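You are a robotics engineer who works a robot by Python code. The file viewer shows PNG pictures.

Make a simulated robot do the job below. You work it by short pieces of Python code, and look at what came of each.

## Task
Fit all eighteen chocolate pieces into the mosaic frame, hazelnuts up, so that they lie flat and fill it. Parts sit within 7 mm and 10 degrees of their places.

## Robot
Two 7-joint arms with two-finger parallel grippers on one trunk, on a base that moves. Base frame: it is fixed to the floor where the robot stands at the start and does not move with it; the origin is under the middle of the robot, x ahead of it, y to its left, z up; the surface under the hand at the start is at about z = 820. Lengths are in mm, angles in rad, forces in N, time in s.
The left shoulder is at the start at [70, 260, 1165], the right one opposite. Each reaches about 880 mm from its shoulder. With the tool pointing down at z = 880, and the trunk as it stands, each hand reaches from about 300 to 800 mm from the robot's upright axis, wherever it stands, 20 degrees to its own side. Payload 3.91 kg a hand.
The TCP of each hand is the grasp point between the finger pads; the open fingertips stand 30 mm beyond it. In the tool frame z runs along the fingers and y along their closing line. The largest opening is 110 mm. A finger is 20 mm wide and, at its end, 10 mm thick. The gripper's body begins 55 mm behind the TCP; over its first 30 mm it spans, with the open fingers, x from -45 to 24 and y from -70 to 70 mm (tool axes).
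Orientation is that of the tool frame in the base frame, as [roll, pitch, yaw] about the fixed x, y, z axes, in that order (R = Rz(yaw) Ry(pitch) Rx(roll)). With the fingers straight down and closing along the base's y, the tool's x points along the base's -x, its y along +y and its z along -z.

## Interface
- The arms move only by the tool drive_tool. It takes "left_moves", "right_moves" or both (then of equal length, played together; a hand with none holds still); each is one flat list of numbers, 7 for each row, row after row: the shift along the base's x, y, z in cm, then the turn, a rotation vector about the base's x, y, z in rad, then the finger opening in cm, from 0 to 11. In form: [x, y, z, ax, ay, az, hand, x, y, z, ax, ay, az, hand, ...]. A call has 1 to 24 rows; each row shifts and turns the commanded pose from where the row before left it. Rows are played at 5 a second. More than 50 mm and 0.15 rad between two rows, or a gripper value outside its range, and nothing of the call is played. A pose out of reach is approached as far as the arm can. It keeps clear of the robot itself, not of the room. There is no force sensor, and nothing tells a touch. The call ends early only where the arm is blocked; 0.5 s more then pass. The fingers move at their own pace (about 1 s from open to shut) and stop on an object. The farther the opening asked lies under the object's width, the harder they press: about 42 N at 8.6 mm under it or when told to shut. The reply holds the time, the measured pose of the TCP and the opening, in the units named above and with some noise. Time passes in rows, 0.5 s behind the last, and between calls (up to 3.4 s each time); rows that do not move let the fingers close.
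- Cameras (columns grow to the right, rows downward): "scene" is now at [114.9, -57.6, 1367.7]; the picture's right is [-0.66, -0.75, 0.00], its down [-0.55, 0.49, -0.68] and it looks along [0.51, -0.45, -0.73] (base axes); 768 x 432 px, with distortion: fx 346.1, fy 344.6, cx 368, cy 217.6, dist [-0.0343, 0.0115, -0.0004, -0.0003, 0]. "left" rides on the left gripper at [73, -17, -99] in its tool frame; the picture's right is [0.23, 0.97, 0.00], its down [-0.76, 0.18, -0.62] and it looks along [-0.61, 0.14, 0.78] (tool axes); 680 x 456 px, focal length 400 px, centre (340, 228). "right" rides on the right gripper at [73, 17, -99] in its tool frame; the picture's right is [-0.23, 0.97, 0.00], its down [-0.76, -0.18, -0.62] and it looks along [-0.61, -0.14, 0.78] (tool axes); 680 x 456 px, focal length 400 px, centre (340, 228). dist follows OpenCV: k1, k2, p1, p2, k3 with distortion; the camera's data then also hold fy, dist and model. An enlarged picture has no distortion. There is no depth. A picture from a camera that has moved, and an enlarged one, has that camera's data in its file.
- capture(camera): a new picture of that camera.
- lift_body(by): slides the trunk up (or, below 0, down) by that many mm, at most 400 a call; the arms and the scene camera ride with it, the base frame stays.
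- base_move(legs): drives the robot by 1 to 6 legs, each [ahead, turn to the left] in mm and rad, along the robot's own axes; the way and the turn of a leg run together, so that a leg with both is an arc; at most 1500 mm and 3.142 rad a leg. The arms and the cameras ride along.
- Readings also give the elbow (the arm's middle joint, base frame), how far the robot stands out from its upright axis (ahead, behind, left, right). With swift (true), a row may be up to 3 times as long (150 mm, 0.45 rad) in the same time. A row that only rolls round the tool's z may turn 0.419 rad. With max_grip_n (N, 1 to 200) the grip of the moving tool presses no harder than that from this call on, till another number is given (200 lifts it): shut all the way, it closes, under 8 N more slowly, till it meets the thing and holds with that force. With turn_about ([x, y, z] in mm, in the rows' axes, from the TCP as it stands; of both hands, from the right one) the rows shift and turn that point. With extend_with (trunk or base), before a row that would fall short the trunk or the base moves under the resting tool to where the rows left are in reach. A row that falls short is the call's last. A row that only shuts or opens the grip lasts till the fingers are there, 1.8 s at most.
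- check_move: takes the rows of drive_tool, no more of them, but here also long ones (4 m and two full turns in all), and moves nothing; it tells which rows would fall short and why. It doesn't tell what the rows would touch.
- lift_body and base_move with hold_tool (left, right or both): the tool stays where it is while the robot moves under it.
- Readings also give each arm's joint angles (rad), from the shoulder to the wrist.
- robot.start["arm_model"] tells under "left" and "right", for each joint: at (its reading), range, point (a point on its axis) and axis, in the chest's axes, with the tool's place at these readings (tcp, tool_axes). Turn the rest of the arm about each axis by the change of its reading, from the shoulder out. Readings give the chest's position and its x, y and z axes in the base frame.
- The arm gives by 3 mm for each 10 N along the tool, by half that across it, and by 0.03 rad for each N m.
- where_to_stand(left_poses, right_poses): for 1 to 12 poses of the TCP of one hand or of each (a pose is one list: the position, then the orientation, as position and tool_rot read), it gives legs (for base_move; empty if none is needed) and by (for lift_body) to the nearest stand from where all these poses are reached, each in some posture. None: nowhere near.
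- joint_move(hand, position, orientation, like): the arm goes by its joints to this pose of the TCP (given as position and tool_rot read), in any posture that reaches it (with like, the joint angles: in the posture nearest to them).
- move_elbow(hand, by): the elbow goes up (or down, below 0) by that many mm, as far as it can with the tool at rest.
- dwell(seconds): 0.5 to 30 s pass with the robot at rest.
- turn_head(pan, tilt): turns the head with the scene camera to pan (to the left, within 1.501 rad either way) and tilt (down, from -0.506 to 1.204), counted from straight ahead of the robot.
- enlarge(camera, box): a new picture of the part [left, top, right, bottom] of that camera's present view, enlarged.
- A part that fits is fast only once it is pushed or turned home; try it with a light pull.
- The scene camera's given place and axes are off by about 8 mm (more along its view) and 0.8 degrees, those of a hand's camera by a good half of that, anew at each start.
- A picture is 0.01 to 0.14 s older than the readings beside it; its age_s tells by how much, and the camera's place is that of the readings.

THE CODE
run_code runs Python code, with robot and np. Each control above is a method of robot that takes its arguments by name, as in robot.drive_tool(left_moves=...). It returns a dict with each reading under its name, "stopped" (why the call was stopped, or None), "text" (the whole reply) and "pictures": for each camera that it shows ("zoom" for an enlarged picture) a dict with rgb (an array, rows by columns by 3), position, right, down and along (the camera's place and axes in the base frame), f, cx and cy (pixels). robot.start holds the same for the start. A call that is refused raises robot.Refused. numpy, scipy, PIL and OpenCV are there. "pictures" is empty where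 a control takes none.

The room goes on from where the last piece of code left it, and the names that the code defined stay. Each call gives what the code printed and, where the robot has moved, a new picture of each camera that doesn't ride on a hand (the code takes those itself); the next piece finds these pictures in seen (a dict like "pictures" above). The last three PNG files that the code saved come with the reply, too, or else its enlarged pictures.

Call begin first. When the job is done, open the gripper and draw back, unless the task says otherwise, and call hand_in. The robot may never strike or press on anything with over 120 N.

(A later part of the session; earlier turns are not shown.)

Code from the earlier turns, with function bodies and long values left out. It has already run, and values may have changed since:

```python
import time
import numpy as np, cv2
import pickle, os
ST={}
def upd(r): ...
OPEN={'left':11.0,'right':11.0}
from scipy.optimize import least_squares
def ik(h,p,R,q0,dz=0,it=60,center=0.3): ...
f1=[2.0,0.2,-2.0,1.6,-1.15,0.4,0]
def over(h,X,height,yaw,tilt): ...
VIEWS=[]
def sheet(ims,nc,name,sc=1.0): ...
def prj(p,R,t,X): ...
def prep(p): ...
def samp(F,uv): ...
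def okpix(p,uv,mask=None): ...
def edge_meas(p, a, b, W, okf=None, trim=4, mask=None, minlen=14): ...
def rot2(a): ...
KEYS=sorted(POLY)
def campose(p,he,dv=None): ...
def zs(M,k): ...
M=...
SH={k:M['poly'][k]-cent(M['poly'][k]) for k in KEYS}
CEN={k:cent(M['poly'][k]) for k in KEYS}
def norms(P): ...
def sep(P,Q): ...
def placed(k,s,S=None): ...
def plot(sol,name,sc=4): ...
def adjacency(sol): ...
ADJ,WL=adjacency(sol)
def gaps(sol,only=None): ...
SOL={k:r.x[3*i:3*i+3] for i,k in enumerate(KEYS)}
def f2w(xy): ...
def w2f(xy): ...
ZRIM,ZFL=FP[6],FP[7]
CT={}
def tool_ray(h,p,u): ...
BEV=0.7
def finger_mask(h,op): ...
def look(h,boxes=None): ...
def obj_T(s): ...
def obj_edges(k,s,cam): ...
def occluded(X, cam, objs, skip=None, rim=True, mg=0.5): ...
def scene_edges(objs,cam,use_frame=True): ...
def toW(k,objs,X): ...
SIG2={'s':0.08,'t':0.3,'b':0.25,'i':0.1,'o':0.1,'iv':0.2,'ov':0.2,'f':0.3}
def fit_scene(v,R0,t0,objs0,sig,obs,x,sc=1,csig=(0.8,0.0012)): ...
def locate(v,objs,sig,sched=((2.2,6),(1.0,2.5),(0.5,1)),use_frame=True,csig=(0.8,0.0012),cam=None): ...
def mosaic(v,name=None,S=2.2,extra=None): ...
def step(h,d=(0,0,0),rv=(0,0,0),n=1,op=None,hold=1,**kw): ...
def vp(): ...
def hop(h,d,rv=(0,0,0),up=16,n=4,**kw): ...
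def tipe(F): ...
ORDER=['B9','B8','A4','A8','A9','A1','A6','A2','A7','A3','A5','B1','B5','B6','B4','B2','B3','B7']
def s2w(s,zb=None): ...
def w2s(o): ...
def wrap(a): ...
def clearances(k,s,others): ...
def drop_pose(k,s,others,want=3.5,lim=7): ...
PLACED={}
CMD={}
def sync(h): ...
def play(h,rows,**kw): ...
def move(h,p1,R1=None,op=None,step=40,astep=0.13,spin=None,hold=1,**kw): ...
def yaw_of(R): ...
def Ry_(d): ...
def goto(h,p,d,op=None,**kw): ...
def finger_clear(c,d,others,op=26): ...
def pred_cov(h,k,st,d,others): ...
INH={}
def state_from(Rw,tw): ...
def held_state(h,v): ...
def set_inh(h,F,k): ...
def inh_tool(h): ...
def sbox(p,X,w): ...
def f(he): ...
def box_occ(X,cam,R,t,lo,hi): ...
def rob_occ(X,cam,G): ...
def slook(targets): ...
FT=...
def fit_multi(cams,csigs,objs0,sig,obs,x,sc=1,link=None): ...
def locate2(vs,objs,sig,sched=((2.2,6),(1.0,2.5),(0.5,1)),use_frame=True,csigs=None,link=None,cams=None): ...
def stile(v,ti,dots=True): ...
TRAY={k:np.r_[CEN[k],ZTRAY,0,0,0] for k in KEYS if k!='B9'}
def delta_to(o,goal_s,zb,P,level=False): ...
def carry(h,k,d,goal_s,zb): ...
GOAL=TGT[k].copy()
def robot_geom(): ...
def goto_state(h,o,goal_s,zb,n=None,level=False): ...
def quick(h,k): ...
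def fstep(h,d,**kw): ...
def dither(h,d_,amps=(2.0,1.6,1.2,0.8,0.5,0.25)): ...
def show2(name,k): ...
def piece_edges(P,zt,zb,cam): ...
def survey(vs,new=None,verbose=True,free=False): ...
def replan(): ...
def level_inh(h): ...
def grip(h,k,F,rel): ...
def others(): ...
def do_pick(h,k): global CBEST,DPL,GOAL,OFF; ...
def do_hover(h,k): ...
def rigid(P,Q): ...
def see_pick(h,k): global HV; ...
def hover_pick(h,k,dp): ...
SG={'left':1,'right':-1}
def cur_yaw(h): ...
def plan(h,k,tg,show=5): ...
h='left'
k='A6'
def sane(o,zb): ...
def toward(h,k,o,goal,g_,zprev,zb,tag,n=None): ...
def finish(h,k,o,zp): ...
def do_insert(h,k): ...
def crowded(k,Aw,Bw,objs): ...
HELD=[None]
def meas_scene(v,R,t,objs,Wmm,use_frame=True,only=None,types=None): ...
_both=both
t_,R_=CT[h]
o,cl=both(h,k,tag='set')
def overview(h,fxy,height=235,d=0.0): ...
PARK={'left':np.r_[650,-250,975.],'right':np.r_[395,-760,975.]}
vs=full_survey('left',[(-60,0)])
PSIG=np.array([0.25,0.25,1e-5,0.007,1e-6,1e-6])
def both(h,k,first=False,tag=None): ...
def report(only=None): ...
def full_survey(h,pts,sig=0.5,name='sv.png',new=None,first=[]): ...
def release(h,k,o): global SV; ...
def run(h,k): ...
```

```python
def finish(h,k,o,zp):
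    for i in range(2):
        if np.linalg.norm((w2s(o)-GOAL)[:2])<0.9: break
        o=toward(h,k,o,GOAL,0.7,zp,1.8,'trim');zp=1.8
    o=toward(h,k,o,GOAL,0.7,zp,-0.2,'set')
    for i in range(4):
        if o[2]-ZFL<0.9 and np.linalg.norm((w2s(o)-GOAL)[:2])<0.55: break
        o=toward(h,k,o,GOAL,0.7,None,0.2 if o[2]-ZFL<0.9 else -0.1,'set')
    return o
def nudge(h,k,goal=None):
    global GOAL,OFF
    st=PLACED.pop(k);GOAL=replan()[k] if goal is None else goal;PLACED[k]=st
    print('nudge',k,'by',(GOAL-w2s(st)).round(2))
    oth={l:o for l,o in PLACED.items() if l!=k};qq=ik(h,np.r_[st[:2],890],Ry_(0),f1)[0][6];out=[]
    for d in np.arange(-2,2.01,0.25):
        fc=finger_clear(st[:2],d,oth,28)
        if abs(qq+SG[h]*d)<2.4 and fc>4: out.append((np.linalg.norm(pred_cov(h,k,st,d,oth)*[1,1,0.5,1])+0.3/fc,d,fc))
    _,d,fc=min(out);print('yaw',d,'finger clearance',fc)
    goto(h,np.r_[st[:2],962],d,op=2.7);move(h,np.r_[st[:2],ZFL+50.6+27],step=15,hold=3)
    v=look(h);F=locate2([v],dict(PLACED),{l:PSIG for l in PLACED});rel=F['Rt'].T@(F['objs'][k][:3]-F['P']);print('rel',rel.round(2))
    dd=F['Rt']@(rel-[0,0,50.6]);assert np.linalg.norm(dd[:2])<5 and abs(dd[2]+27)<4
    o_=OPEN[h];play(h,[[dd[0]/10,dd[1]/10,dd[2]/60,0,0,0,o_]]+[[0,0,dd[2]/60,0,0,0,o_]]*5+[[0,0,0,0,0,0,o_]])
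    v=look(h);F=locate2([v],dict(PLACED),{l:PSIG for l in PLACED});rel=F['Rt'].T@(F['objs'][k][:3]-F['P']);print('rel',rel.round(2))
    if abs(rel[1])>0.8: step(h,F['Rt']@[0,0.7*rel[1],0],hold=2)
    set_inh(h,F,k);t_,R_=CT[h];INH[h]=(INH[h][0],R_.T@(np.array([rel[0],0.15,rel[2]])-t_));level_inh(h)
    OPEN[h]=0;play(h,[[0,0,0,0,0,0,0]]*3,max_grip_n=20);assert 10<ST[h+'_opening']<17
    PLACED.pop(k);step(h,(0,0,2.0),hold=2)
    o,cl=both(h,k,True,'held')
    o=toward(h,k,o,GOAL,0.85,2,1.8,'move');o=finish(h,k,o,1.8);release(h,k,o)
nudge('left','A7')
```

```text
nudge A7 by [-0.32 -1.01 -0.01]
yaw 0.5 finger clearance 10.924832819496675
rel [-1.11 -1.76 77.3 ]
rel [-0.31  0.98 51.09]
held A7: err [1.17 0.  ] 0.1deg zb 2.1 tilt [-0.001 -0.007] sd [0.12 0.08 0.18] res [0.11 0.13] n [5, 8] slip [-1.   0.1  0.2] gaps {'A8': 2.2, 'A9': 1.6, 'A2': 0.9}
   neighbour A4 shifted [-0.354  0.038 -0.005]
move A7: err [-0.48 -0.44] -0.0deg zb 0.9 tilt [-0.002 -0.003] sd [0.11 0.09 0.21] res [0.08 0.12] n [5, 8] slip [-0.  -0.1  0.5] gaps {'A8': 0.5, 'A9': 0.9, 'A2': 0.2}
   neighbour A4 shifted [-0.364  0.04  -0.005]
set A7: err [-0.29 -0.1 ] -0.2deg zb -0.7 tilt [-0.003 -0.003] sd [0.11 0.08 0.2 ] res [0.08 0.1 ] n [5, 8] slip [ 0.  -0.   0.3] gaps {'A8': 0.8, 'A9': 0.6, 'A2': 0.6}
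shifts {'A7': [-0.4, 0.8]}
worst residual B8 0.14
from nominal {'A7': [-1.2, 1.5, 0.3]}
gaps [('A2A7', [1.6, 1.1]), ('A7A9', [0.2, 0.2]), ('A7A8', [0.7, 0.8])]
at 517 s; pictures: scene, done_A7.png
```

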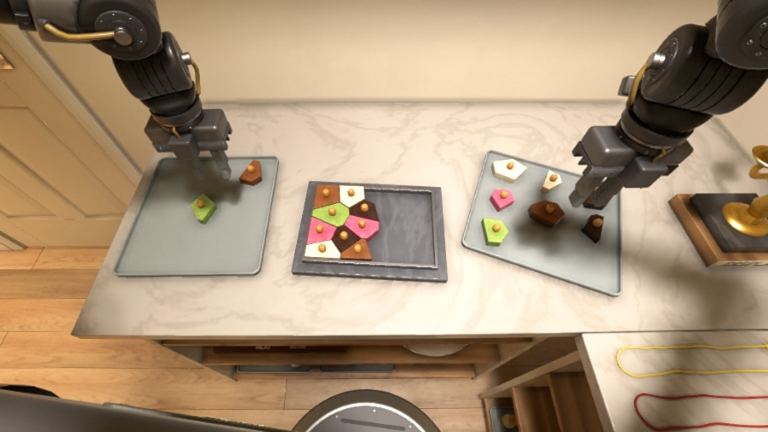

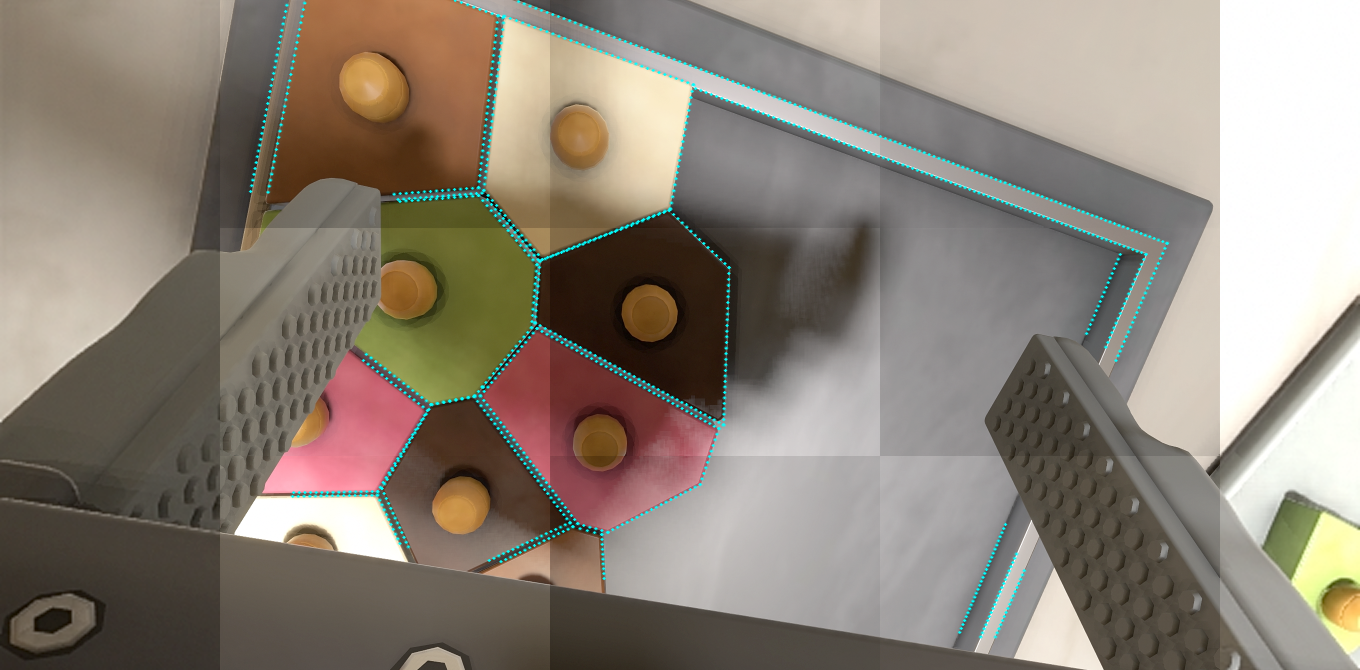

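```python
PROF=np.array([[18,6.0],[22,8.0],[31,8.0],[36,5.3]])
def nut_meas(p,R,t,st,Wmm,mask=None,occf=None,nd=16,prof=None):
    prof=PROF if prof is None else prof
    Ro,to=obj_T(st);c=Ro.T@(t-to);a=np.arange(nd)*2*np.pi/nd;m=np.c_[np.cos(a),np.sin(a),np.zeros(nd)];tau=np.c_[-np.sin(a),np.cos(a),np.zeros(nd)]
    g_=-(m@c-8)/(c[2]-28);idx=np.argmax(prof[None,:,1]+prof[None,:,0]*g_[:,None],1)
    S=m*prof[idx,1:2]+np.c_[np.zeros((nd,2)),prof[idx,0]];Sw=S@Ro.T+to;dep=(Sw-t)@R[:,2]
    if dep.min()<60: return []
    u=prj(p,R,t,Sw);ok=okpix(p,u,mask)
    if not ok.any(): return []
    if occf is not None: ok&=~occf(Sw+(m@Ro.T)*1.5)
    tt=prj(p,R,t,Sw+tau@Ro.T)-u;sc=np.linalg.norm(tt,axis=1);tt/=sc[:,None];n=np.c_[tt[:,1],-tt[:,0]];n*=np.sign(((prj(p,R,t,Sw+m@Ro.T)-u)*n).sum(1))[:,None]
    F=prep(p);out=[]
    for j in np.where(ok)[0]:
        W=max(2,Wmm*p['f']/dep[j]);off=np.arange(-W-1,W+1.01,0.5);s=np.linspace(-1,1,5)*sc[j]
        V=samp(F,u[j]+off[:,None,None]*n[j]+s[None,:,None]*tt[j]).mean(1);G=np.linalg.norm(V[4:]-V[:-4],axis=1);i=G.argmax()
        if i in(0,len(G)-1) or G[i]<0.08: continue
        dd=G[i-1]-2*G[i]+G[i+1];o=off[2:-2][i]+(0.25*(G[i-1]-G[i+1])/dd if dd<0 else 0);q=u[j]+o*n[j]
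        xy=(q-[p['cx'],p['cy']])/p['f']
        out.append(dict(i=100+j,ty='n',A=S[j]-tau[j],B=S[j]+tau[j],xy=np.array([xy,xy]),s=max(G[i],0.05),L=15,d=dep[j],px=q,g=g_[j],idx=idx[j],m=m[j],dr=o*dep[j]/p['f']*np.sqrt(1+g_[j]**2)))
    return out
for it,W in enumerate((1.8,1.0,0.7)):
    D=[]
    for vi,v in enumerate(VIEWS):
        R,t=campose(v,M['he'][v['h']],M['dv'][vi])
        for kk,p in v['zooms'].items():
            if kk[0]!='F':
                st=np.r_[CEN[kk],zs(M,kk)[1]-BEV,0,0,0]
                for q in nut_meas(p,R,t,st,W):
                    xy=q['xy'][0];dd=R@np.r_[xy,1];X=t+dd*(st[2]+28-t[2])/dd[2]
                    D.append((q['g'],(X-st[:3])@q['m'],KEYS.index(kk),*q['m'][:2]))
    D=np.array(D)
    def f(x): pr=x.reshape(-1,2);return np.r_[(pr[None,:,1]+(pr[None,:,0]-28)*D[:,:1]).max(1)-D[:,1],0.02*(x-PROF.ravel())]
    r=least_squares(f,PROF.ravel(),loss='cauchy',f_scale=0.15);PROF=r.x.reshape(-1,2);e=r.fun[:len(D)];print(PROF.round(2).tolist(),len(D),np.median(np.abs(e)))
for lo in np.arange(-1,1,0.2):
    mm=(D[:,0]>lo)&(D[:,0]<=lo+0.2)
    if mm.sum(): print(round(lo,1),mm.sum(),np.median(e[mm]).round(2),np.median(np.abs(e[mm])).round(2))
NOFF={}
for i,kk in enumerate(KEYS):
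    mm=D[:,2]==i;r=least_squares(lambda x:e[mm]+D[mm,3:5]@x,[0,0],loss='cauchy',f_scale=0.15);NOFF[kk]=r.x
print({a:b.round(2).tolist() for a,b in NOFF.items()})
```

```text
[[18.75, 6.2], [21.13, 7.31], [27.84, 7.31], [37.15, 3.69]] 1108 0.1058274147959879
[[18.88, 6.29], [21.06, 7.31], [27.73, 7.35], [39.38, 1.72]] 1141 0.09357833978218189
[[18.9, 6.3], [21.07, 7.32], [27.85, 7.34], [39.92, 1.08]] 1189 0.09136786762388027
-1.0 39 -0.13 0.23
-0.8 78 -0.02 0.12
-0.6 103 0.01 0.08
-0.4 133 -0.0 0.07
-0.2 203 -0.0 0.09
-0.0 362 0.0 0.08
0.2 121 -0.0 0.1
0.4 90 0.03 0.12
0.6 3 -0.52 0.52
0.8 8 -0.05 0.15
{'A1': [-0.1, 0.16], 'A2': [0.02, 0.09], 'A3': [-0.01, -0.11], 'A4': [0.06, -0.13], 'A5': [-0.0, -0.01], 'A6': [0.01, -0.09], 'A7': [-0.11, -0.05], 'A8': [0.0, -0.11], 'A9': [0.07, 0.05], 'B1': [0.09, -0.15], 'B2': [0.07, 0.0], 'B3': [0.08, -0.05], 'B4': [-0.01, -0.01], 'B5': [-0.02, -0.02], 'B6': [-0.13, -0.02], 'B7': [0.04, 0.06], 'B8': [0.08, -0.07], 'B9': [0.06, -0.09]}
at 517 s; pictures: none, as the robot has not moved
```

```python
SIG2['n']=0.18
_ms=meas_scene
def meas_scene(v,R,t,objs,Wmm,use_frame=True,only=None,types=None):
    obs=_ms(v,R,t,objs,Wmm,use_frame);sc=v['h']=='scene'
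    for k,st in objs.items():
        near={l:o for l,o in objs.items() if l!=k and np.linalg.norm(o[:2]-st[:2])<100}
        def occf(X):
            oc=occluded(X,t,near,rim=False)
            return oc|rob_occ(X,t,v['G']) if sc else oc
        W=min(Wmm*1.3,2.2)
        if k==HELD[0] and not sc: W=min(W,0.8)
        seen_=set()
        for p in v['tiles']:
            u=prj(p,R,t,st[:3]+[0,0,28]);H_,W_=p['rgb'].shape[:2]
            if (st[:3]-t)@R[:,2]<60 or not(-80<u[0]<W_+80 and -80<u[1]<H_+80): continue
            for q in nut_meas(p,R,t,st,W,v['mask'],occf):
                if q['i'] in seen_ or q['g']<-0.85: continue
                seen_.add(q['i']);q.update(k=k,w=1.5 if sc else 1,ti=0);obs.append(q)
    return obs
def refit(vs,sig=0.8,upd_=True):
    S=np.array([sig,sig,1e-5,0.015,1e-6,1e-6])
    F=locate2(vs,dict(PLACED),{l:S for l in PLACED},sched=((1.8,5),(1.0,2.5),(0.65,1.5),(0.5,1)))
    print('shifts',{l:(w2s(F['objs'][l])-w2s(PLACED[l]))[:2].round(1).tolist() for l in PLACED})
    for v in vs: print(v['h'],{ty:(len(e),round(float(np.median(e)),2),round(float(np.median(np.abs(e))),2)) for ty in SIG2 for e in [[q['e'].mean() for q in v['fit']['obs'] if q['ty']==ty]] if e})
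    if upd_: PLACED.update(F['objs']);report()
t0=time.time();refit(SV);print(time.time()-t0)
mosaic(SV[0],'sv2.png',2.8);
```

```text
shifts {'B9': [0.1, 0.0], 'B8': [-0.1, -1.0], 'A4': [0.0, -0.1], 'A8': [0.2, 0.0], 'A9': [0.1, 0.0], 'A1': [0.2, -0.3], 'A6': [0.1, 0.1], 'A2': [0.1, 0.1], 'A7': [0.1, 0.0]}
left {'s': (39, 0.01, 0.07), 't': (18, 0.12, 0.13), 'b': (2, 0.1, 0.1), 'o': (7, -0.12, 0.22), 'iv': (5, 0.02, 0.02), 'f': (2, -0.22, 0.22), 'n': (89, 0.04, 0.07)}
scene {'s': (53, 0.09, 0.1), 't': (33, -0.01, 0.1), 'b': (3, 0.01, 0.02), 'i': (2, -0.3, 0.3), 'o': (6, -0.25, 0.25), 'iv': (4, -0.2, 0.25), 'ov': (2, -0.14, 0.14), 'f': (2, 0.04, 0.05), 'n': (109, 0.01, 0.21)}
from nominal {'B9': [-0.1, -0.5, 0.1], 'B8': [-0.2, -1.7, -0.1], 'A4': [-0.3, 0.2, 0.4], 'A8': [-0.1, -0.0, 0.2], 'A9': [-0.2, 0.8, 0.2], 'A1': [-0.5, 0.9, 0.0], 'A6': [-0.7, 1.1, 0.5], 'A2': [0.1, 1.0, -0.2], 'A7': [-1.0, 1.5, 0.3]}
gaps [('A1A2', [1.7, 1.8]), ('A1A8', [0.4, 0.4]), ('A1B8', [0.7, 0.2]), ('A1B9', [1.7, 1.7]), ('A1A6', [1.6, 1.1]), ('A2A6', [1.1, 1.1]), ('A2A7', [1.6, 1.0]), ('A2A8', [1.2, 1.1]), ('A4A8', [1.7, 1.9]), ('A4A9', [1.4, 1.5]), ('A6B9', [0.7, 0.8]), ('A7A9', [0.2, 0.3]), ('A7A8', [0.6, 0.8]), ('A8A9', [1.9, 1.9]), ('A8B8', [2.9, 2.6]), ('B8B9', [0.1, 0.0]), ('A4w', [1.1, 1.4]), ('A4w', [1.0, 1.3]), ('A6w', [2.4, 2.8]), ('A8w', [1.4, 1.6]), ('A9w', [0.4, 0.6]), ('B8w', [1.2, 1.1]), ('B9w', [1.1, 1.2]), ('B9w', [0.6, 0.8])]
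3.816161870956421
at 517 s; pictures: sv2.png
```

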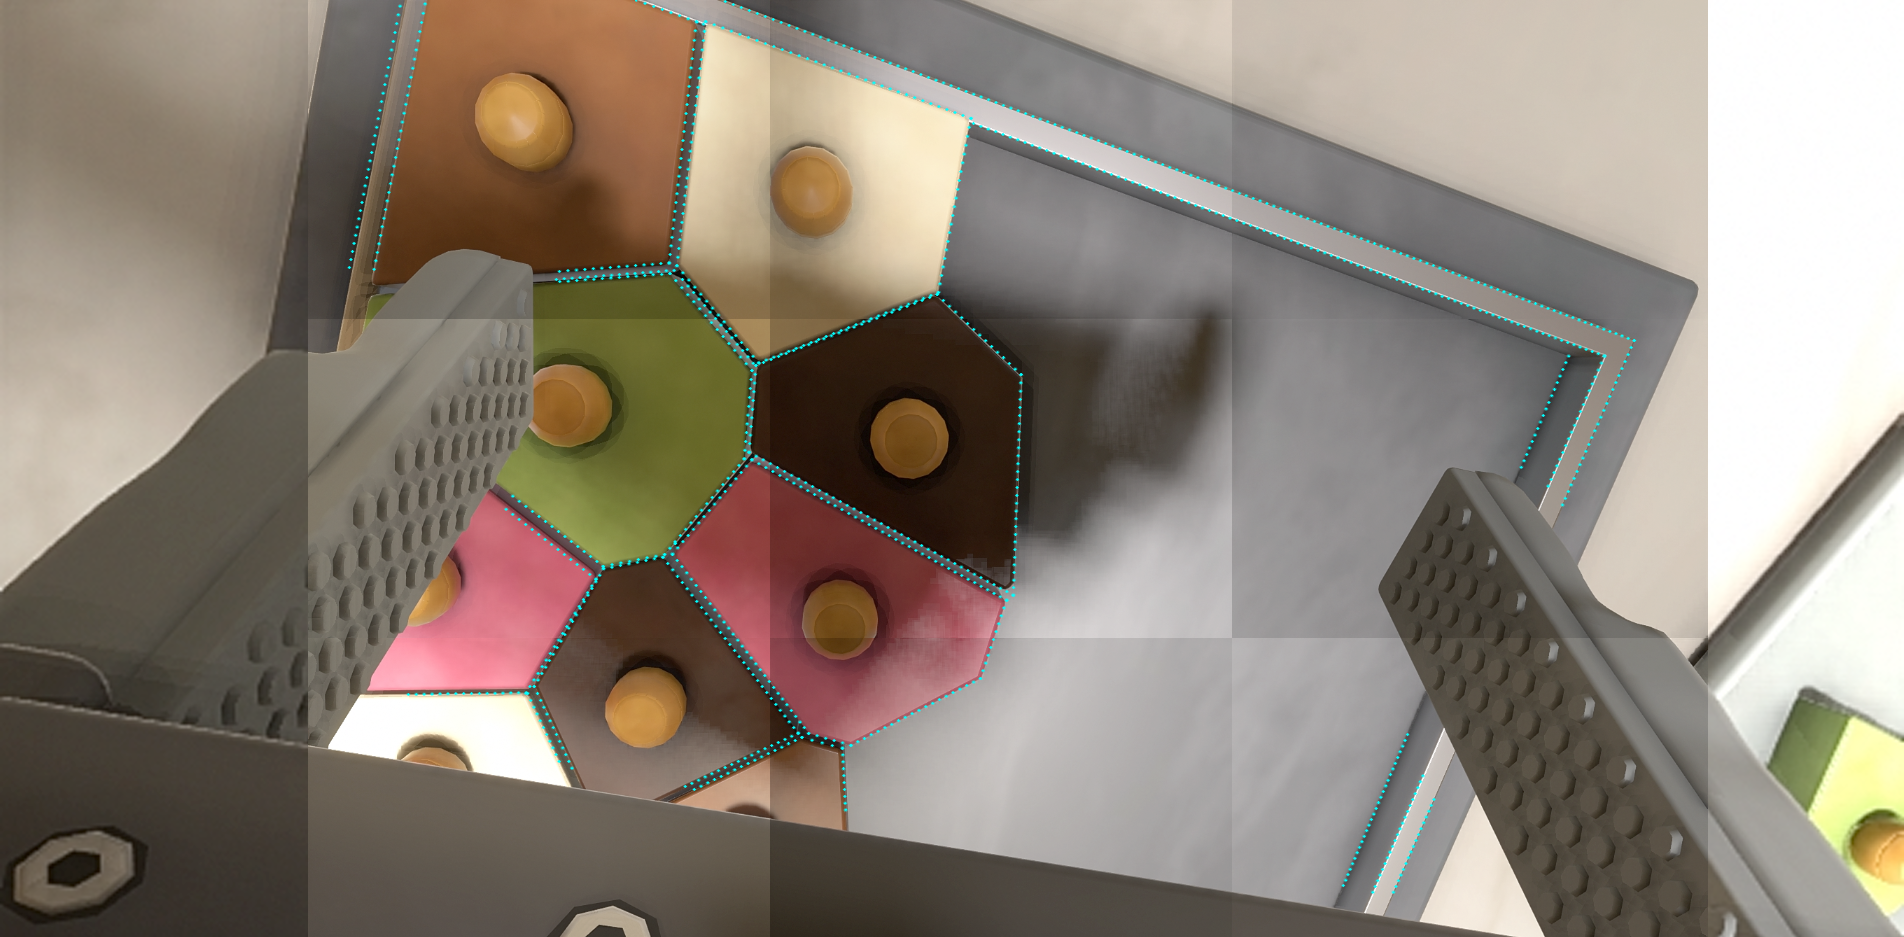

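```python
_nm=nut_meas
def nut_meas(*a,**k): return [q for q in _nm(*a,**k) if q['g']>-0.25]
PLACED['B8']=s2w(SOL['B8']+[-0.3,-0.8,0])
refit(SV);refit(SV)
print([(q['i'],q['ty'],round(float(q['e'].mean()),2)) for q in SV[-1]['fit']['obs'] if q['k']=='B8'])
sheet([cv2.resize(stile(SV[-1],0)[:,100:668],None,fx=1.7,fy=1.7,interpolation=cv2.INTER_CUBIC),cv2.resize(stile(SV[-1],2)[:,100:668],None,fx=1.7,fy=1.7,interpolation=cv2.INTER_CUBIC)],2,'sv3.png')
```

```text
shifts {'B9': [-0.1, -0.1], 'B8': [0.1, -0.9], 'A4': [-0.1, 0.1], 'A8': [-0.1, 0.0], 'A9': [-0.1, 0.1], 'A1': [-0.1, -0.1], 'A6': [-0.0, -0.1], 'A2': [-0.1, -0.0], 'A7': [-0.0, 0.0]}
left {'s': (39, 0.03, 0.08), 't': (17, 0.16, 0.16), 'b': (2, 0.13, 0.13), 'o': (7, -0.11, 0.14), 'iv': (5, 0.07, 0.07), 'f': (2, -0.23, 0.23), 'n': (81, 0.05, 0.1)}
scene {'s': (55, 0.04, 0.06), 't': (36, 0.09, 0.14), 'b': (3, 0.1, 0.1), 'i': (2, -0.17, 0.17), 'o': (6, -0.2, 0.21), 'iv': (4, -0.2, 0.26), 'ov': (2, -0.01, 0.05), 'f': (2, 0.04, 0.04), 'n': (65, -0.08, 0.16)}
from nominal {'B9': [-0.1, -0.6, 0.1], 'B8': [-0.2, -1.7, -0.0], 'A4': [-0.3, 0.3, 0.4], 'A8': [-0.2, -0.0, 0.2], 'A9': [-0.3, 0.9, 0.2], 'A1': [-0.6, 0.9, 0.1], 'A6': [-0.7, 1.0, 0.5], 'A2': [0.1, 1.0, -0.2], 'A7': [-1.1, 1.5, 0.3]}
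gaps [('A1A2', [1.8, 1.9]), ('A1A8', [0.5, 0.5]), ('A1B8', [0.7, 0.2]), ('A1B9', [1.7, 1.7]), ('A1A6', [1.7, 1.2]), ('A2A6', [1.2, 1.2]), ('A2A7', [1.6, 1.1]), ('A2A8', [1.3, 1.2]), ('A4A8', [1.7, 2.0]), ('A4A9', [1.4, 1.6]), ('A6B9', [0.7, 0.8]), ('A7A9', [0.3, 0.4]), ('A7A8', [0.7, 0.9]), ('A8A9', [2.0, 2.0]), ('A8B8', [2.9, 2.7]), ('B8B9', [0.2, 0.1]), ('A4w', [1.0, 1.3]), ('A4w', [0.9, 1.3]), ('A6w', [2.2, 2.7]), ('A8w', [1.3, 1.5]), ('A9w', [0.3, 0.5]), ('B8w', [1.1, 1.1]), ('B9w', [1.0, 1.1]), ('B9w', [0.5, 0.7])]
shifts {'B9': [-0.0, -0.0], 'B8': [-0.0, -0.0], 'A4': [-0.0, -0.0], 'A8': [-0.0, -0.0], 'A9': [-0.0, -0.0], 'A1': [-0.0, -0.0], 'A6': [-0.0, -0.0], 'A2': [-0.0, -0.0], 'A7': [-0.0, -0.0]}
left {'s': (39, 0.03, 0.08), 't': (17, 0.16, 0.16), 'b': (2, 0.13, 0.13), 'o': (7, -0.11, 0.14), 'iv': (5, 0.07, 0.07), 'f': (2, -0.23, 0.23), 'n': (81, 0.05, 0.1)}
scene {'s': (55, 0.03, 0.06), 't': (36, 0.09, 0.14), 'b': (3, 0.1, 0.1), 'i': (2, -0.16, 0.16), 'o': (6, -0.19, 0.2), 'iv': (4, -0.2, 0.26), 'ov': (2, -0.0, 0.05), 'f': (2, 0.04, 0.04), 'n': (65, -0.08, 0.17)}
from nominal {'B9': [-0.1, -0.6, 0.1], 'B8': [-0.3, -1.7, -0.0], 'A4': [-0.4, 0.3, 0.4], 'A8': [-0.2, -0.0, 0.2], 'A9': [-0.3, 0.9, 0.2], 'A1': [-0.6, 0.9, 0.1], 'A6': [-0.7, 1.0, 0.5], 'A2': [0.1, 1.0, -0.2], 'A7': [-1.1, 1.5, 0.3]}
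gaps [('A1A2', [1.8, 1.9]), ('A1A8', [0.5, 0.5]), ('A1B8', [0.6, 0.2]), ('A1B9', [1.7, 1.7]), ('A1A6', [1.7, 1.2]), ('A2A6', [1.2, 1.2]), ('A2A7', [1.6, 1.1]), ('A2A8', [1.3, 1.2]), ('A4A8', [1.7, 2.0]), ('A4A9', [1.4, 1.6]), ('A6B9', [0.7, 0.8]), ('A7A9', [0.3, 0.4]), ('A7A8', [0.7, 0.9]), ('A8A9', [2.0, 2.0]), ('A8B8', [2.9, 2.7]), ('B8B9', [0.2, 0.1]), ('A4w', [1.0, 1.3]), ('A4w', [0.9, 1.3]), ('A6w', [2.2, 2.7]), ('A8w', [1.3, 1.5]), ('A9w', [0.3, 0.5]), ('B8w', [1.1, 1.1]), ('B9w', [1.0, 1.1]), ('B9w', [0.5, 0.6])]
[(1, 's', 0.02), (1, 's', 0.06), (2, 't', 0.04), (3, 't', -0.0), (3, 't', -0.09), (np.int64(106), 'n', -0.54), (np.int64(107), 'n', 0.26), (np.int64(108), 'n', 0.63), (np.int64(109), 'n', 0.06), (np.int64(110), 'n', -0.13), (np.int64(111), 'n', -0.14), (np.int64(112), 'n', -0.01), (np.int64(113), 'n', 0.07), (np.int64(114), 'n', -0.33), (np.int64(115), 'n', 0.3)]
at 517 s; pictures: sv3.png
```

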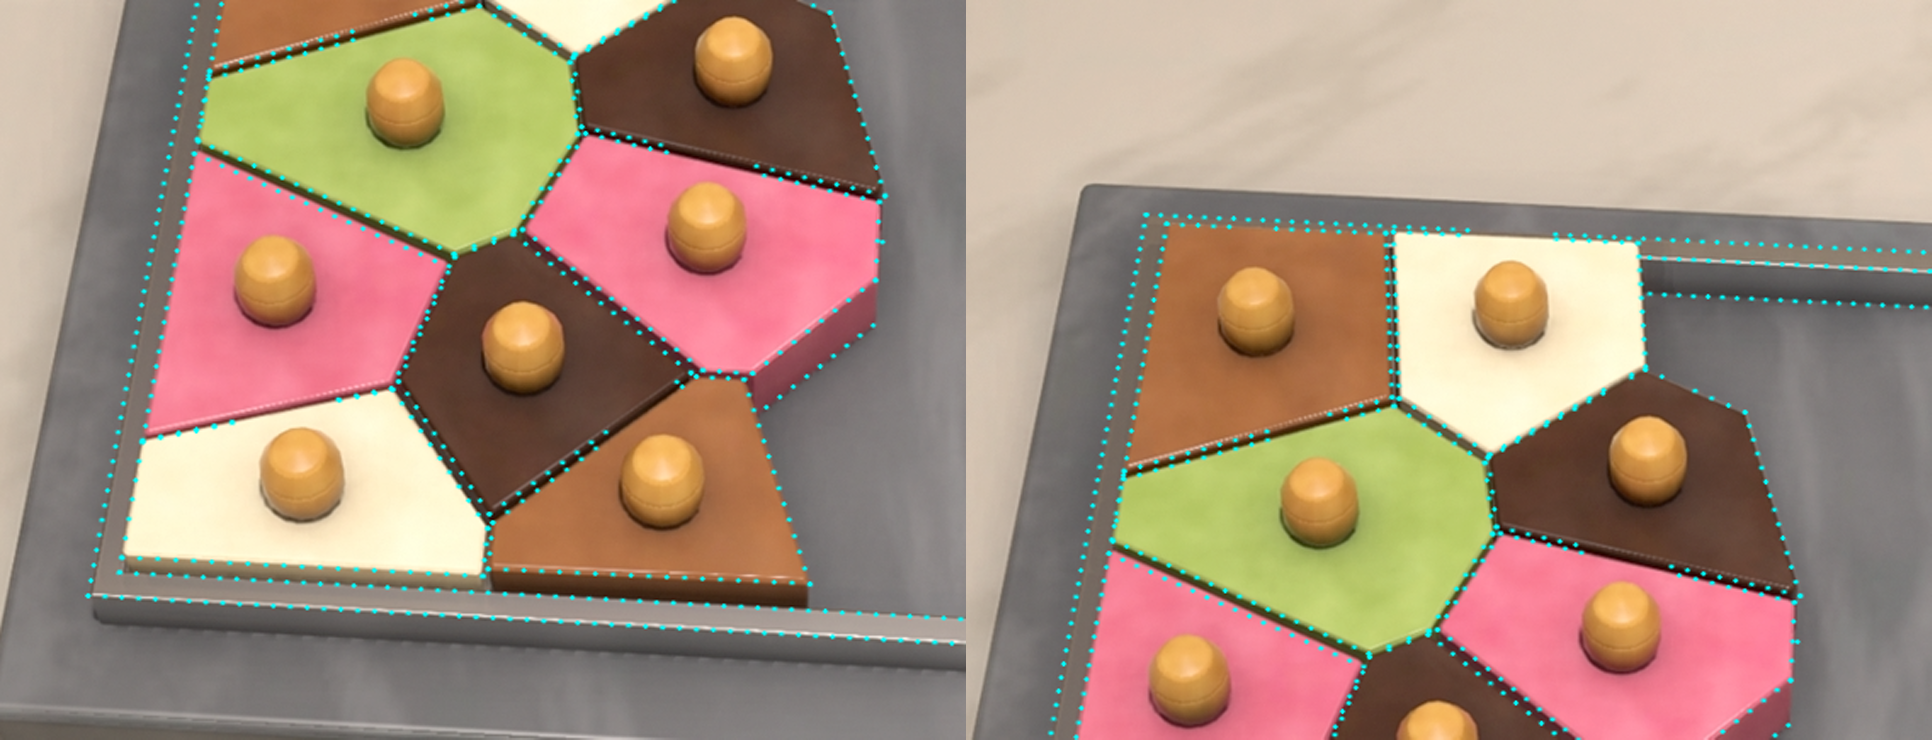

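```python
run('left','A3');run('left','A5')
```

```text
===== A3
goal-nominal [-0.44  0.55  0.  ] drop off [ 6.5 -1.5  0. ] clear 1.85
  d -0.50 pick 0.74 fingerclear 18.1 [0.19 0.17 0.25 0.18]
over A3 moved [ 0.4   0.01 -0.31 -0.  ] in tool [ 0.98  0.58 76.91] n 17 17
held A3 open 13.6 pos in tool [-0.56  0.33 51.07] axis [ 0.009 -0.009 -1.   ] yaw -0.002 n 14 res 0.09
hover A3: err [7.48 0.19] -0.5deg zb 25.4 tilt [-0.007  0.008] sd [0.12 0.11 0.12] res [0.14 0.3 ] n [10, 12] slip [ 0.5 -0.4 -0.5] gaps {'wf': 0.2, 'A7': 3.8}
align A3: err [ 5.76 -0.93] -0.7deg zb 21.2 tilt [-0.006  0.009] sd [0.12 0.11 0.12] res [0.14 0.28] n [10, 12] slip [ 0.1 -0.1 -0.1] gaps {'wf': 1.2, 'A7': 2.1}
   neighbour A4 shifted [-0.31   0.213 -0.004]
align A3: err [ 6.82 -1.68] -0.3deg zb 22.0 tilt [-0.008  0.006] sd [0.13 0.11 0.12] res [0.15 0.28] n [9, 12] slip [ 0.2 -0.2 -0.1] gaps {'wf': 2.2, 'A7': 1.9}
enter A3: err [ 7.08 -2.87] 0.4deg zb 14.3 tilt [-0.007  0.01 ] sd [0.13 0.1  0.12] res [0.13 0.27] n [10, 12] slip [-0.1  0.   0.1] gaps {'wf': 3.3, 'A7': 0.8}
   neighbour A9 shifted [ 0.324 -0.168 -0.   ]
down A3: err [ 4.59 -2.03] 0.8deg zb 3.6 tilt [-0.004  0.008] sd [0.13 0.1  0.12] res [0.1  0.12] n [9, 11] slip [-0.4  0.3  0.7] gaps {'wf': 2.2, 'A9': 5.2, 'A7': 0.5}
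slid A3: err [ 1.7  -0.14] -1.0deg zb 0.3 tilt [-0.008  0.01 ] sd [0.13 0.1  0.13] res [0.16 0.25] n [9, 11] slip [ 0.3 -0.3 -0.3] gaps {'wf': 0.3, 'A9': 2.7, 'A7': 1.0}
   neighbour A9 shifted [ 0.761 -0.2    0.001]
trim A3: err [-0.26 -0.15] 0.0deg zb 1.6 tilt [-0.003  0.005] sd [0.14 0.1  0.12] res [0.1 0.1] n [9, 10] slip [-0.1  0.2  0.3] gaps {'wf': 0.8, 'A9': 1.0, 'A7': 0.2}
set A3: err [0.39 0.36] -0.3deg zb -0.4 tilt [-0.005  0.006] sd [0.13 0.11 0.14] res [0.15 0.21] n [8, 9] slip [ 0.5 -0.1 -0.5] gaps {'wf': 0.1, 'A9': 1.6, 'A7': 0.9}
shifts {'A3': [0.0, -0.3]}
worst residual B9 0.15
from nominal {'A3': [-0.0, 0.6, 0.8]}
gaps [('A3A9', [1.3, 1.7]), ('A3A7', [0.7, 0.6]), ('A3w', [0.1, 1.0])]
===== A5
goal-nominal [-0.65  0.56  0.  ] drop off [ 3.  -1.5  0. ] clear 3.67
  d 2.00 pick -0.48 fingerclear 5.7 [0.21 0.18 0.38 0.18]
over A5 moved [-0.12 -0.54 -0.06  0.  ] in tool [ 0.53 -0.68 78.07] n 18 17
held A5 open 13.6 pos in tool [-1.200e+00 -3.000e-02  5.158e+01] axis [ 0.01  -0.002 -1.   ] yaw -0.008 n 14 res 0.12
   neighbour A9 shifted [-0.301  0.216 -0.   ]
hover A5: err [ 5.06 -1.44] -0.1deg zb 24.8 tilt [-0.01   0.006] sd [0.15 0.16 0.3 ] res [0.15 0.19] n [10, 15] slip [ 0.1  0.2 -0.3] gaps {'A7': 5.7, 'A3': 4.9}
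align A5: err [ 2.77 -1.24] -0.2deg zb 21.6 tilt [-0.009  0.007] sd [0.14 0.13 0.25] res [0.23 0.18] n [10, 19] slip [ 0.2 -0.  -0.3] gaps {'A2': 4.9, 'A7': 3.4, 'A3': 3.4}
enter A5: err [ 2.05 -1.37] -0.1deg zb 12.9 tilt [-0.011  0.007] sd [0.14 0.14 0.25] res [0.2  0.17] n [10, 16] slip [ 0.1  0.1 -0.2] gaps {'A2': 4.1, 'A7': 2.7, 'A3': 3.0}
   neighbour A3 shifted [-0.29   0.53  -0.009]
down A5: err [ 2.53 -0.17] 0.6deg zb 4.5 tilt [-0.008  0.007] sd [0.12 0.13 0.2 ] res [0.14 0.12] n [9, 15] slip [ 0.2 -0.2 -0.2] gaps {'A2': 5.3, 'A7': 3.8, 'A3': 2.4}
   neighbour A3 shifted [-0.301  0.417 -0.01 ]
slid A5: err [ 0.83 -1.04] 0.0deg zb 1.8 tilt [-0.008  0.007] sd [0.12 0.15 0.2 ] res [0.16 0.38] n [9, 12] slip [ 0.1 -0.1 -0.2] gaps {'A2': 3.1, 'A7': 1.7, 'A3': 2.1}
trim A5: err [-0.1  -0.87] 0.1deg zb 1.4 tilt [-0.008  0.007] sd [0.12 0.15 0.2 ] res [0.16 0.37] n [9, 12] slip [ 0.1 -0.  -0.1] gaps {'A2': 2.7, 'A7': 0.9, 'A3': 1.4}
   neighbour A3 shifted [-0.227  0.298 -0.006]
set A5: err [0.03 0.26] 0.1deg zb 0.1 tilt [-0.009  0.006] sd [0.12 0.15 0.2 ] res [0.16 0.41] n [9, 12] slip [ 0.  -0.  -0.1] gaps {'A2': 3.8, 'A7': 1.4, 'A3': 0.6}
shifts {'A5': [0.3, 0.4]}
worst residual B9 0.16
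from nominal {'A5': [-0.3, 1.2, 0.1]}
gaps [('A3A5', [0.9, 0.4]), ('A5A7', [2.0, 1.6])]
at 583 s; pictures: scene, done_A3.png, done_A5.png
```

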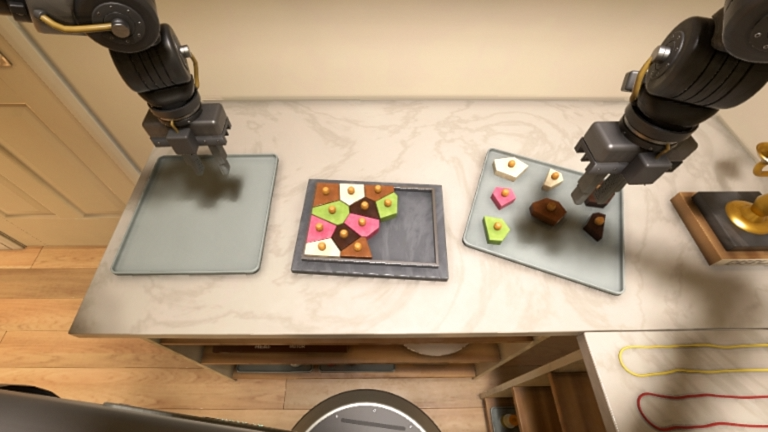

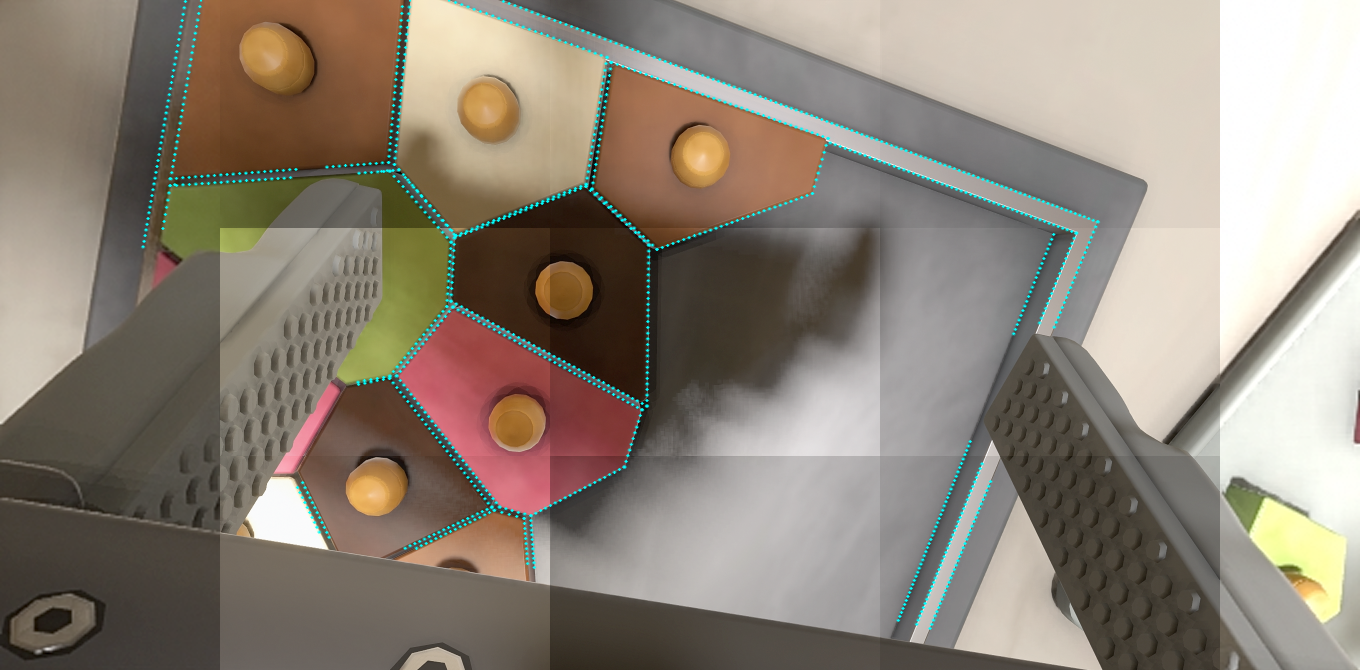

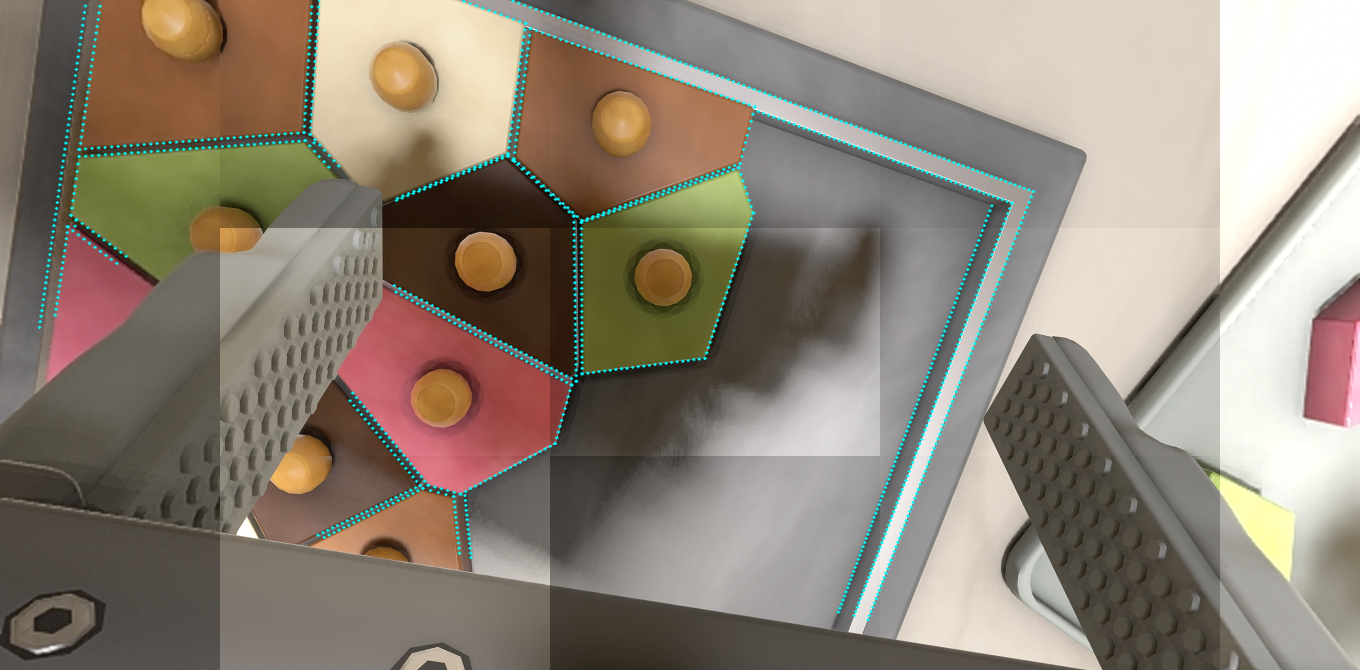

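```python
move('left',[600,-260,1040],hold=1)
r=upd(robot.base_move(legs=[[0,0.27]]));print(r['stopped'],ST['robot x, y, heading'],ST['right_position'],ST['left_position'])
sync('left');sync('right')
upd(robot.turn_head(pan=float(-0.416-ST['robot x, y, heading'][2]),tilt=0.98));upd(robot.dwell(seconds=1))
goto('right',[470,-640,1040],0.0,hold=2)
rem=[a for a in ORDER if a not in PLACED]
s=slook([(np.r_[CEN[a],835],128) for a in('B1','B3','B7','B6','B5')]+FT)
F=locate2([s],{**PLACED,**{a:TRAY[a] for a in rem}},{a:np.array([2,2,1e-5,0.05,1e-6,1e-6]) for a in rem})
for a in rem: print(a,(F['objs'][a]-TRAY[a])[[0,1,3]].round(2),sum(q['k']==a for q in F['obs']))
sheet([stile(s,4),stile(s,2)],2,'s4.png')
_ms2=meas_scene
HOLDING=[None]
def meas_scene(v,R,t,objs,Wmm,use_frame=True,only=None,types=None):
    return [q for q in _ms2(v,R,t,objs,Wmm,use_frame) if not(q['ty']=='n' and q['k'] not in PLACED and use_frame)]
G_=replan();print({a:(G_[a]-SOL[a])[:2].round(1).tolist() for a in rem});print([(n,g_.round(1).tolist()) for n,g_ in gaps(G_) if n[:2] in rem or n[2:] in rem])
for i,a in enumerate(rem): print(a,drop_pose(a,G_[a],{l:G_[l] for l in list(PLACED)+rem[:i]}))
```

```text
None [41.8, -289.4, -0.245] [435.4, -671.6, 1038.7] [572.4, -110.5, 1041.4]
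B1 [ 0.26 -0.04  0.  ] 16
B5 [0.28 0.2  0.  ] 33
B6 [0.51 0.43 0.  ] 20
B4 [ 0.16  0.07 -0.  ] 28
B2 [ 0.35  0.13 -0.  ] 24
B3 [ 0.79 -0.01  0.01] 23
B7 [0.34 0.1  0.  ] 18
{'B1': [-0.7, 0.5], 'B5': [-0.6, 1.1], 'B6': [-0.4, 0.4], 'B4': [-0.7, 0.9], 'B2': [-0.4, 0.6], 'B3': [-0.3, 0.1], 'B7': [-0.0, 0.3]}
[('A2B1', [1.0, 1.0]), ('A2B5', [0.6, 0.6]), ('A3B6', [0.9, 0.7]), ('A5B4', [1.1, 0.8]), ('A5B6', [1.1, 0.9]), ('A5B5', [1.2, 1.6]), ('A6B1', [0.8, 1.4]), ('B1B3', [1.9, 1.7]), ('B1B5', [1.7, 1.7]), ('B2B6', [1.3, 1.4]), ('B2B4', [1.4, 1.4]), ('B2B7', [1.7, 1.6]), ('B3B7', [1.6, 1.8]), ('B3B5', [2.7, 2.4]), ('B4B5', [1.2, 1.0]), ('B4B7', [2.1, 2.3]), ('B4B6', [0.9, 1.0]), ('B5B7', [1.5, 1.7]), ('B1w', [1.7, 1.5]), ('B2w', [0.7, 0.7]), ('B2w', [1.7, 1.6]), ('B3w', [1.9, 1.9]), ('B3w', [1.8, 1.7]), ('B6w', [1.2, 1.1]), ('B7w', [1.2, 1.3])]
B1 (array([6.5, 2.5, 0. ]), np.float64(3.79714241800826))
B5 (array([ 4.5, -0.5,  0. ]), np.float64(3.4933845384302398))
B6 (array([ 5.5, -2.5,  0. ]), np.float64(3.621615412184326))
B4 (array([ 6.5, -2. ,  0. ]), np.float64(1.5390644942091711))
B2 (array([ 0. , -0.5,  0. ]), np.float64(1.2031058172767217))
B3 (array([0. , 0.5, 0. ]), np.float64(1.7020172447292694))
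B7 (array([0., 0., 0.]), np.float64(1.221367179695008))
at 590 s; pictures: scene, s4.png
```

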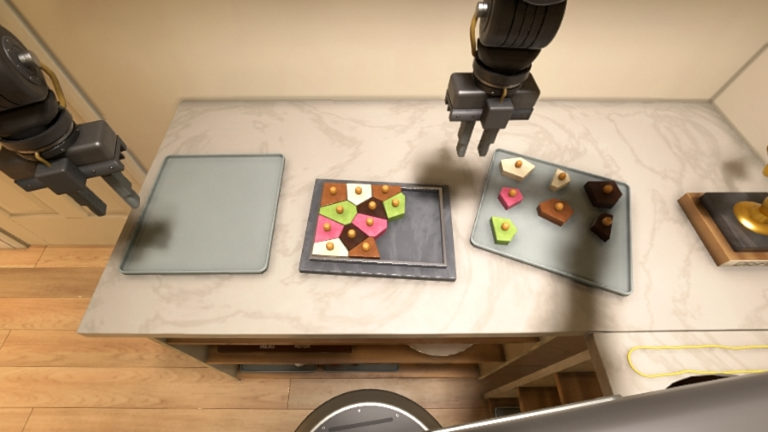

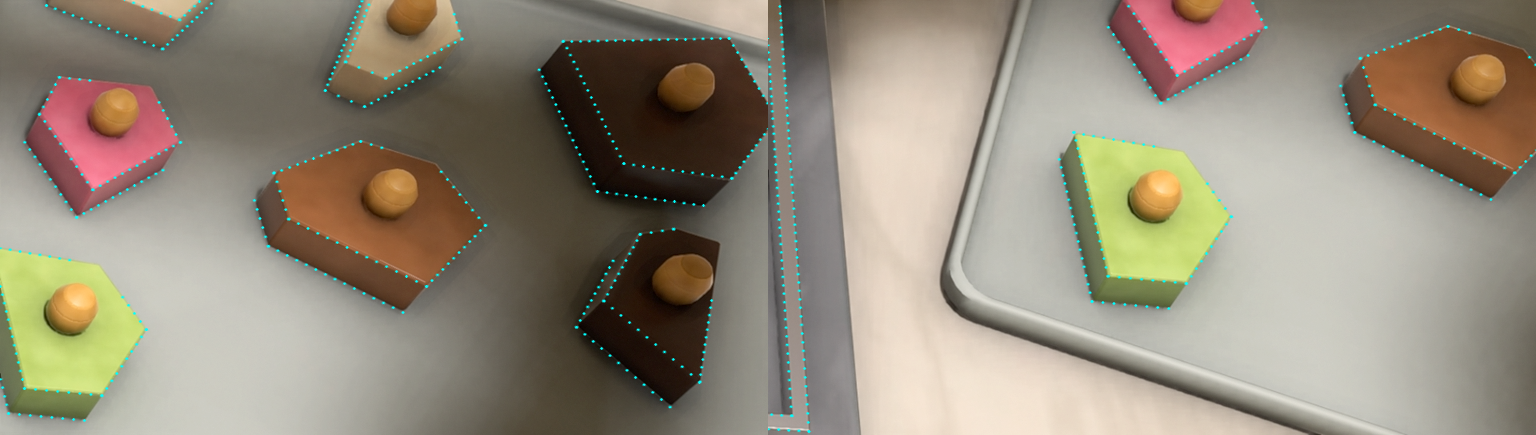

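```python
from scipy.optimize import linprog
import itertools
def lin_model():
    rem=[a for a in KEYS if a not in PLACED];base={**others(),**{a:SOL[a] for a in rem}};G=dict();out=[]
    gl=gaps(base);PP={k:placed(k,base[k]) for k in base};ii=0
    for k,i,l,j in ADJ:
        n=norms(PP[k])[i];g0=gl[ii][1];ii+=1
        if k in rem or l in rem: out.append((k,l,n,0.5*(g0.min()+g0.mean())))
    for k,i,n in WL:
        g0=gl[ii][1];ii+=1
        if k in rem: out.append((k,None,n,g0.mean()))
    return rem,out
def lp(order,cons,gmin=0.5,cap=3.0,lim=6):
    m=len(order);ix={a:i for i,a in enumerate(order)};N=5*m+1;A=[];b=[]
    for k,l,n,g0 in cons:
        # gap = g0 + n.(x_l - x_k)
        r=np.zeros(N)
        if k in ix: r[2*ix[k]:2*ix[k]+2]+=n
        if l in ix: r[2*ix[l]:2*ix[l]+2]-=n
        A.append(r);b.append(g0-gmin)
        last=max([a for a in(k,l) if a in ix],key=ix.get);r=r.copy();j=ix[last]
        r[2*m+2*j:2*m+2*j+2]+=n if last==k else -n;r[4*m+j]=1;A.append(r);b.append(g0)
    for j in range(m): r=np.zeros(N);r[-1]=1;r[4*m+j]=-1;A.append(r);b.append(0)
    c=np.zeros(N);c[-1]=-1;c[4*m:5*m]=-0.25
    r=linprog(c,np.array(A),np.array(b),bounds=[(-2.3,2.3)]*(2*m)+[(-lim,lim)]*(2*m)+[(0,cap)]*m+[(0,cap)])
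    if r.x is None: return -9,None,None
    return -r.fun,r.x[:2*m].reshape(m,2),r.x[4*m:5*m]
rem,cons=lin_model();t0=time.time();res=[]
for o_ in itertools.permutations(rem):
    if o_[0] in('B4','B7'): continue
    res.append((*lp(o_,cons),o_))
res.sort(key=lambda x:-x[0]);print(time.time()-t0);last=None;n=0
for sc_,x,c,o_ in res:
    if last is None or abs(sc_-last)>1e-4:
        print(round(sc_,2),o_,c.round(2),x.round(1).tolist());last=sc_;n+=1
        if n>9: break
print(lp(('B1','B5','B6','B4','B2','B3','B7'),cons))
```

```text
9.80823278427124
6.74 ('B6', 'B2', 'B4', 'B7', 'B5', 'B1', 'B3') [3.   3.   3.   3.   2.55 2.07 2.07] [[-0.7, 1.0], [0.8, 0.8], [0.6, 1.5], [0.8, 1.7], [0.9, 2.3], [-1.2, 0.5], [1.1, -1.1]]
6.71 ('B1', 'B6', 'B2', 'B4', 'B7', 'B3', 'B5') [3.   3.   3.   3.   3.   1.97 1.97] [[-0.9, -0.4], [-0.7, 1.0], [0.8, 0.8], [-1.0, 0.9], [0.8, 1.7], [0.7, -1.1], [-0.7, 1.6]]
6.66 ('B1', 'B3', 'B5', 'B7', 'B4', 'B6', 'B2') [3.   2.06 2.67 2.64 3.   3.   2.06] [[-0.9, -0.3], [1.1, -1.1], [-0.6, -1.3], [-0.6, -1.4], [-1.1, -2.0], [-0.7, 1.0], [-0.6, -2.3]]
6.57 ('B1', 'B3', 'B6', 'B2', 'B4', 'B7', 'B5') [3.   2.01 3.   3.   2.98 2.25 2.01] [[-0.8, -0.6], [1.0, -1.1], [-0.7, 1.0], [0.8, 0.8], [-1.0, 1.6], [0.8, 1.7], [2.3, -0.3]]
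6.5 ('B6', 'B2', 'B4', 'B7', 'B5', 'B3', 'B1') [3.   3.   3.   3.   2.57 2.41 1.8 ] [[-0.7, 1.0], [0.8, 0.8], [-1.0, 1.5], [0.8, 1.7], [-0.4, 2.2], [1.1, 2.3], [2.0, 1.4]]
6.49 ('B1', 'B3', 'B6', 'B2', 'B4', 'B5', 'B7') [3.   2.   3.   3.   2.9  2.45 1.93] [[-0.8, -0.7], [1.1, -1.1], [-0.1, 1.0], [0.8, 0.8], [-0.2, 1.9], [-0.6, -1.6], [0.8, 1.7]]
6.49 ('B1', 'B3', 'B5', 'B6', 'B7', 'B2', 'B4') [3.   2.1  2.67 3.   2.5  2.19 2.1 ] [[-1.0, -0.0], [1.1, -1.1], [-0.6, -1.1], [-0.7, 1.0], [0.6, -1.9], [0.8, 0.8], [-1.1, -1.8]]
6.47 ('B1', 'B3', 'B5', 'B6', 'B7', 'B4', 'B2') [3.   2.06 2.67 3.   2.54 2.34 2.06] [[-0.9, -0.3], [1.1, -1.1], [-0.6, -1.3], [-0.6, 1.0], [0.8, -2.0], [-1.1, -2.0], [0.8, -2.3]]
6.44 ('B6', 'B2', 'B4', 'B7', 'B3', 'B5', 'B1') [3.   3.   3.   3.   2.92 2.03 1.76] [[-0.7, 1.0], [0.8, 0.8], [-1.0, 1.5], [0.8, 1.7], [1.1, -1.1], [-0.6, 2.1], [1.9, 1.3]]
6.43 ('B6', 'B2', 'B4', 'B7', 'B3', 'B1', 'B5') [3.   3.   3.   3.   2.92 1.76 2.01] [[-0.7, 1.0], [0.8, 0.8], [-1.0, 1.5], [0.8, 1.7], [1.1, -1.0], [-0.8, -0.7], [2.3, -0.3]]
(5.828520567068557, array([[-1.21894123,  0.53489172],
       [-0.64962278, -0.47900847],
       [ 0.03346376,  1.00696903],
       [-1.03216569, -0.05307772],
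       [ 0.77655858,  0.3103093 ],
       [-1.99817935, -1.1434026 ],
       [-0.92069402,  1.37603432]]), array([3.        , 3.        , 3.        , 2.60924144, 1.67212012,
       1.67212012, 1.67212012]))
at 590 s; pictures: none, as the robot has not moved
```

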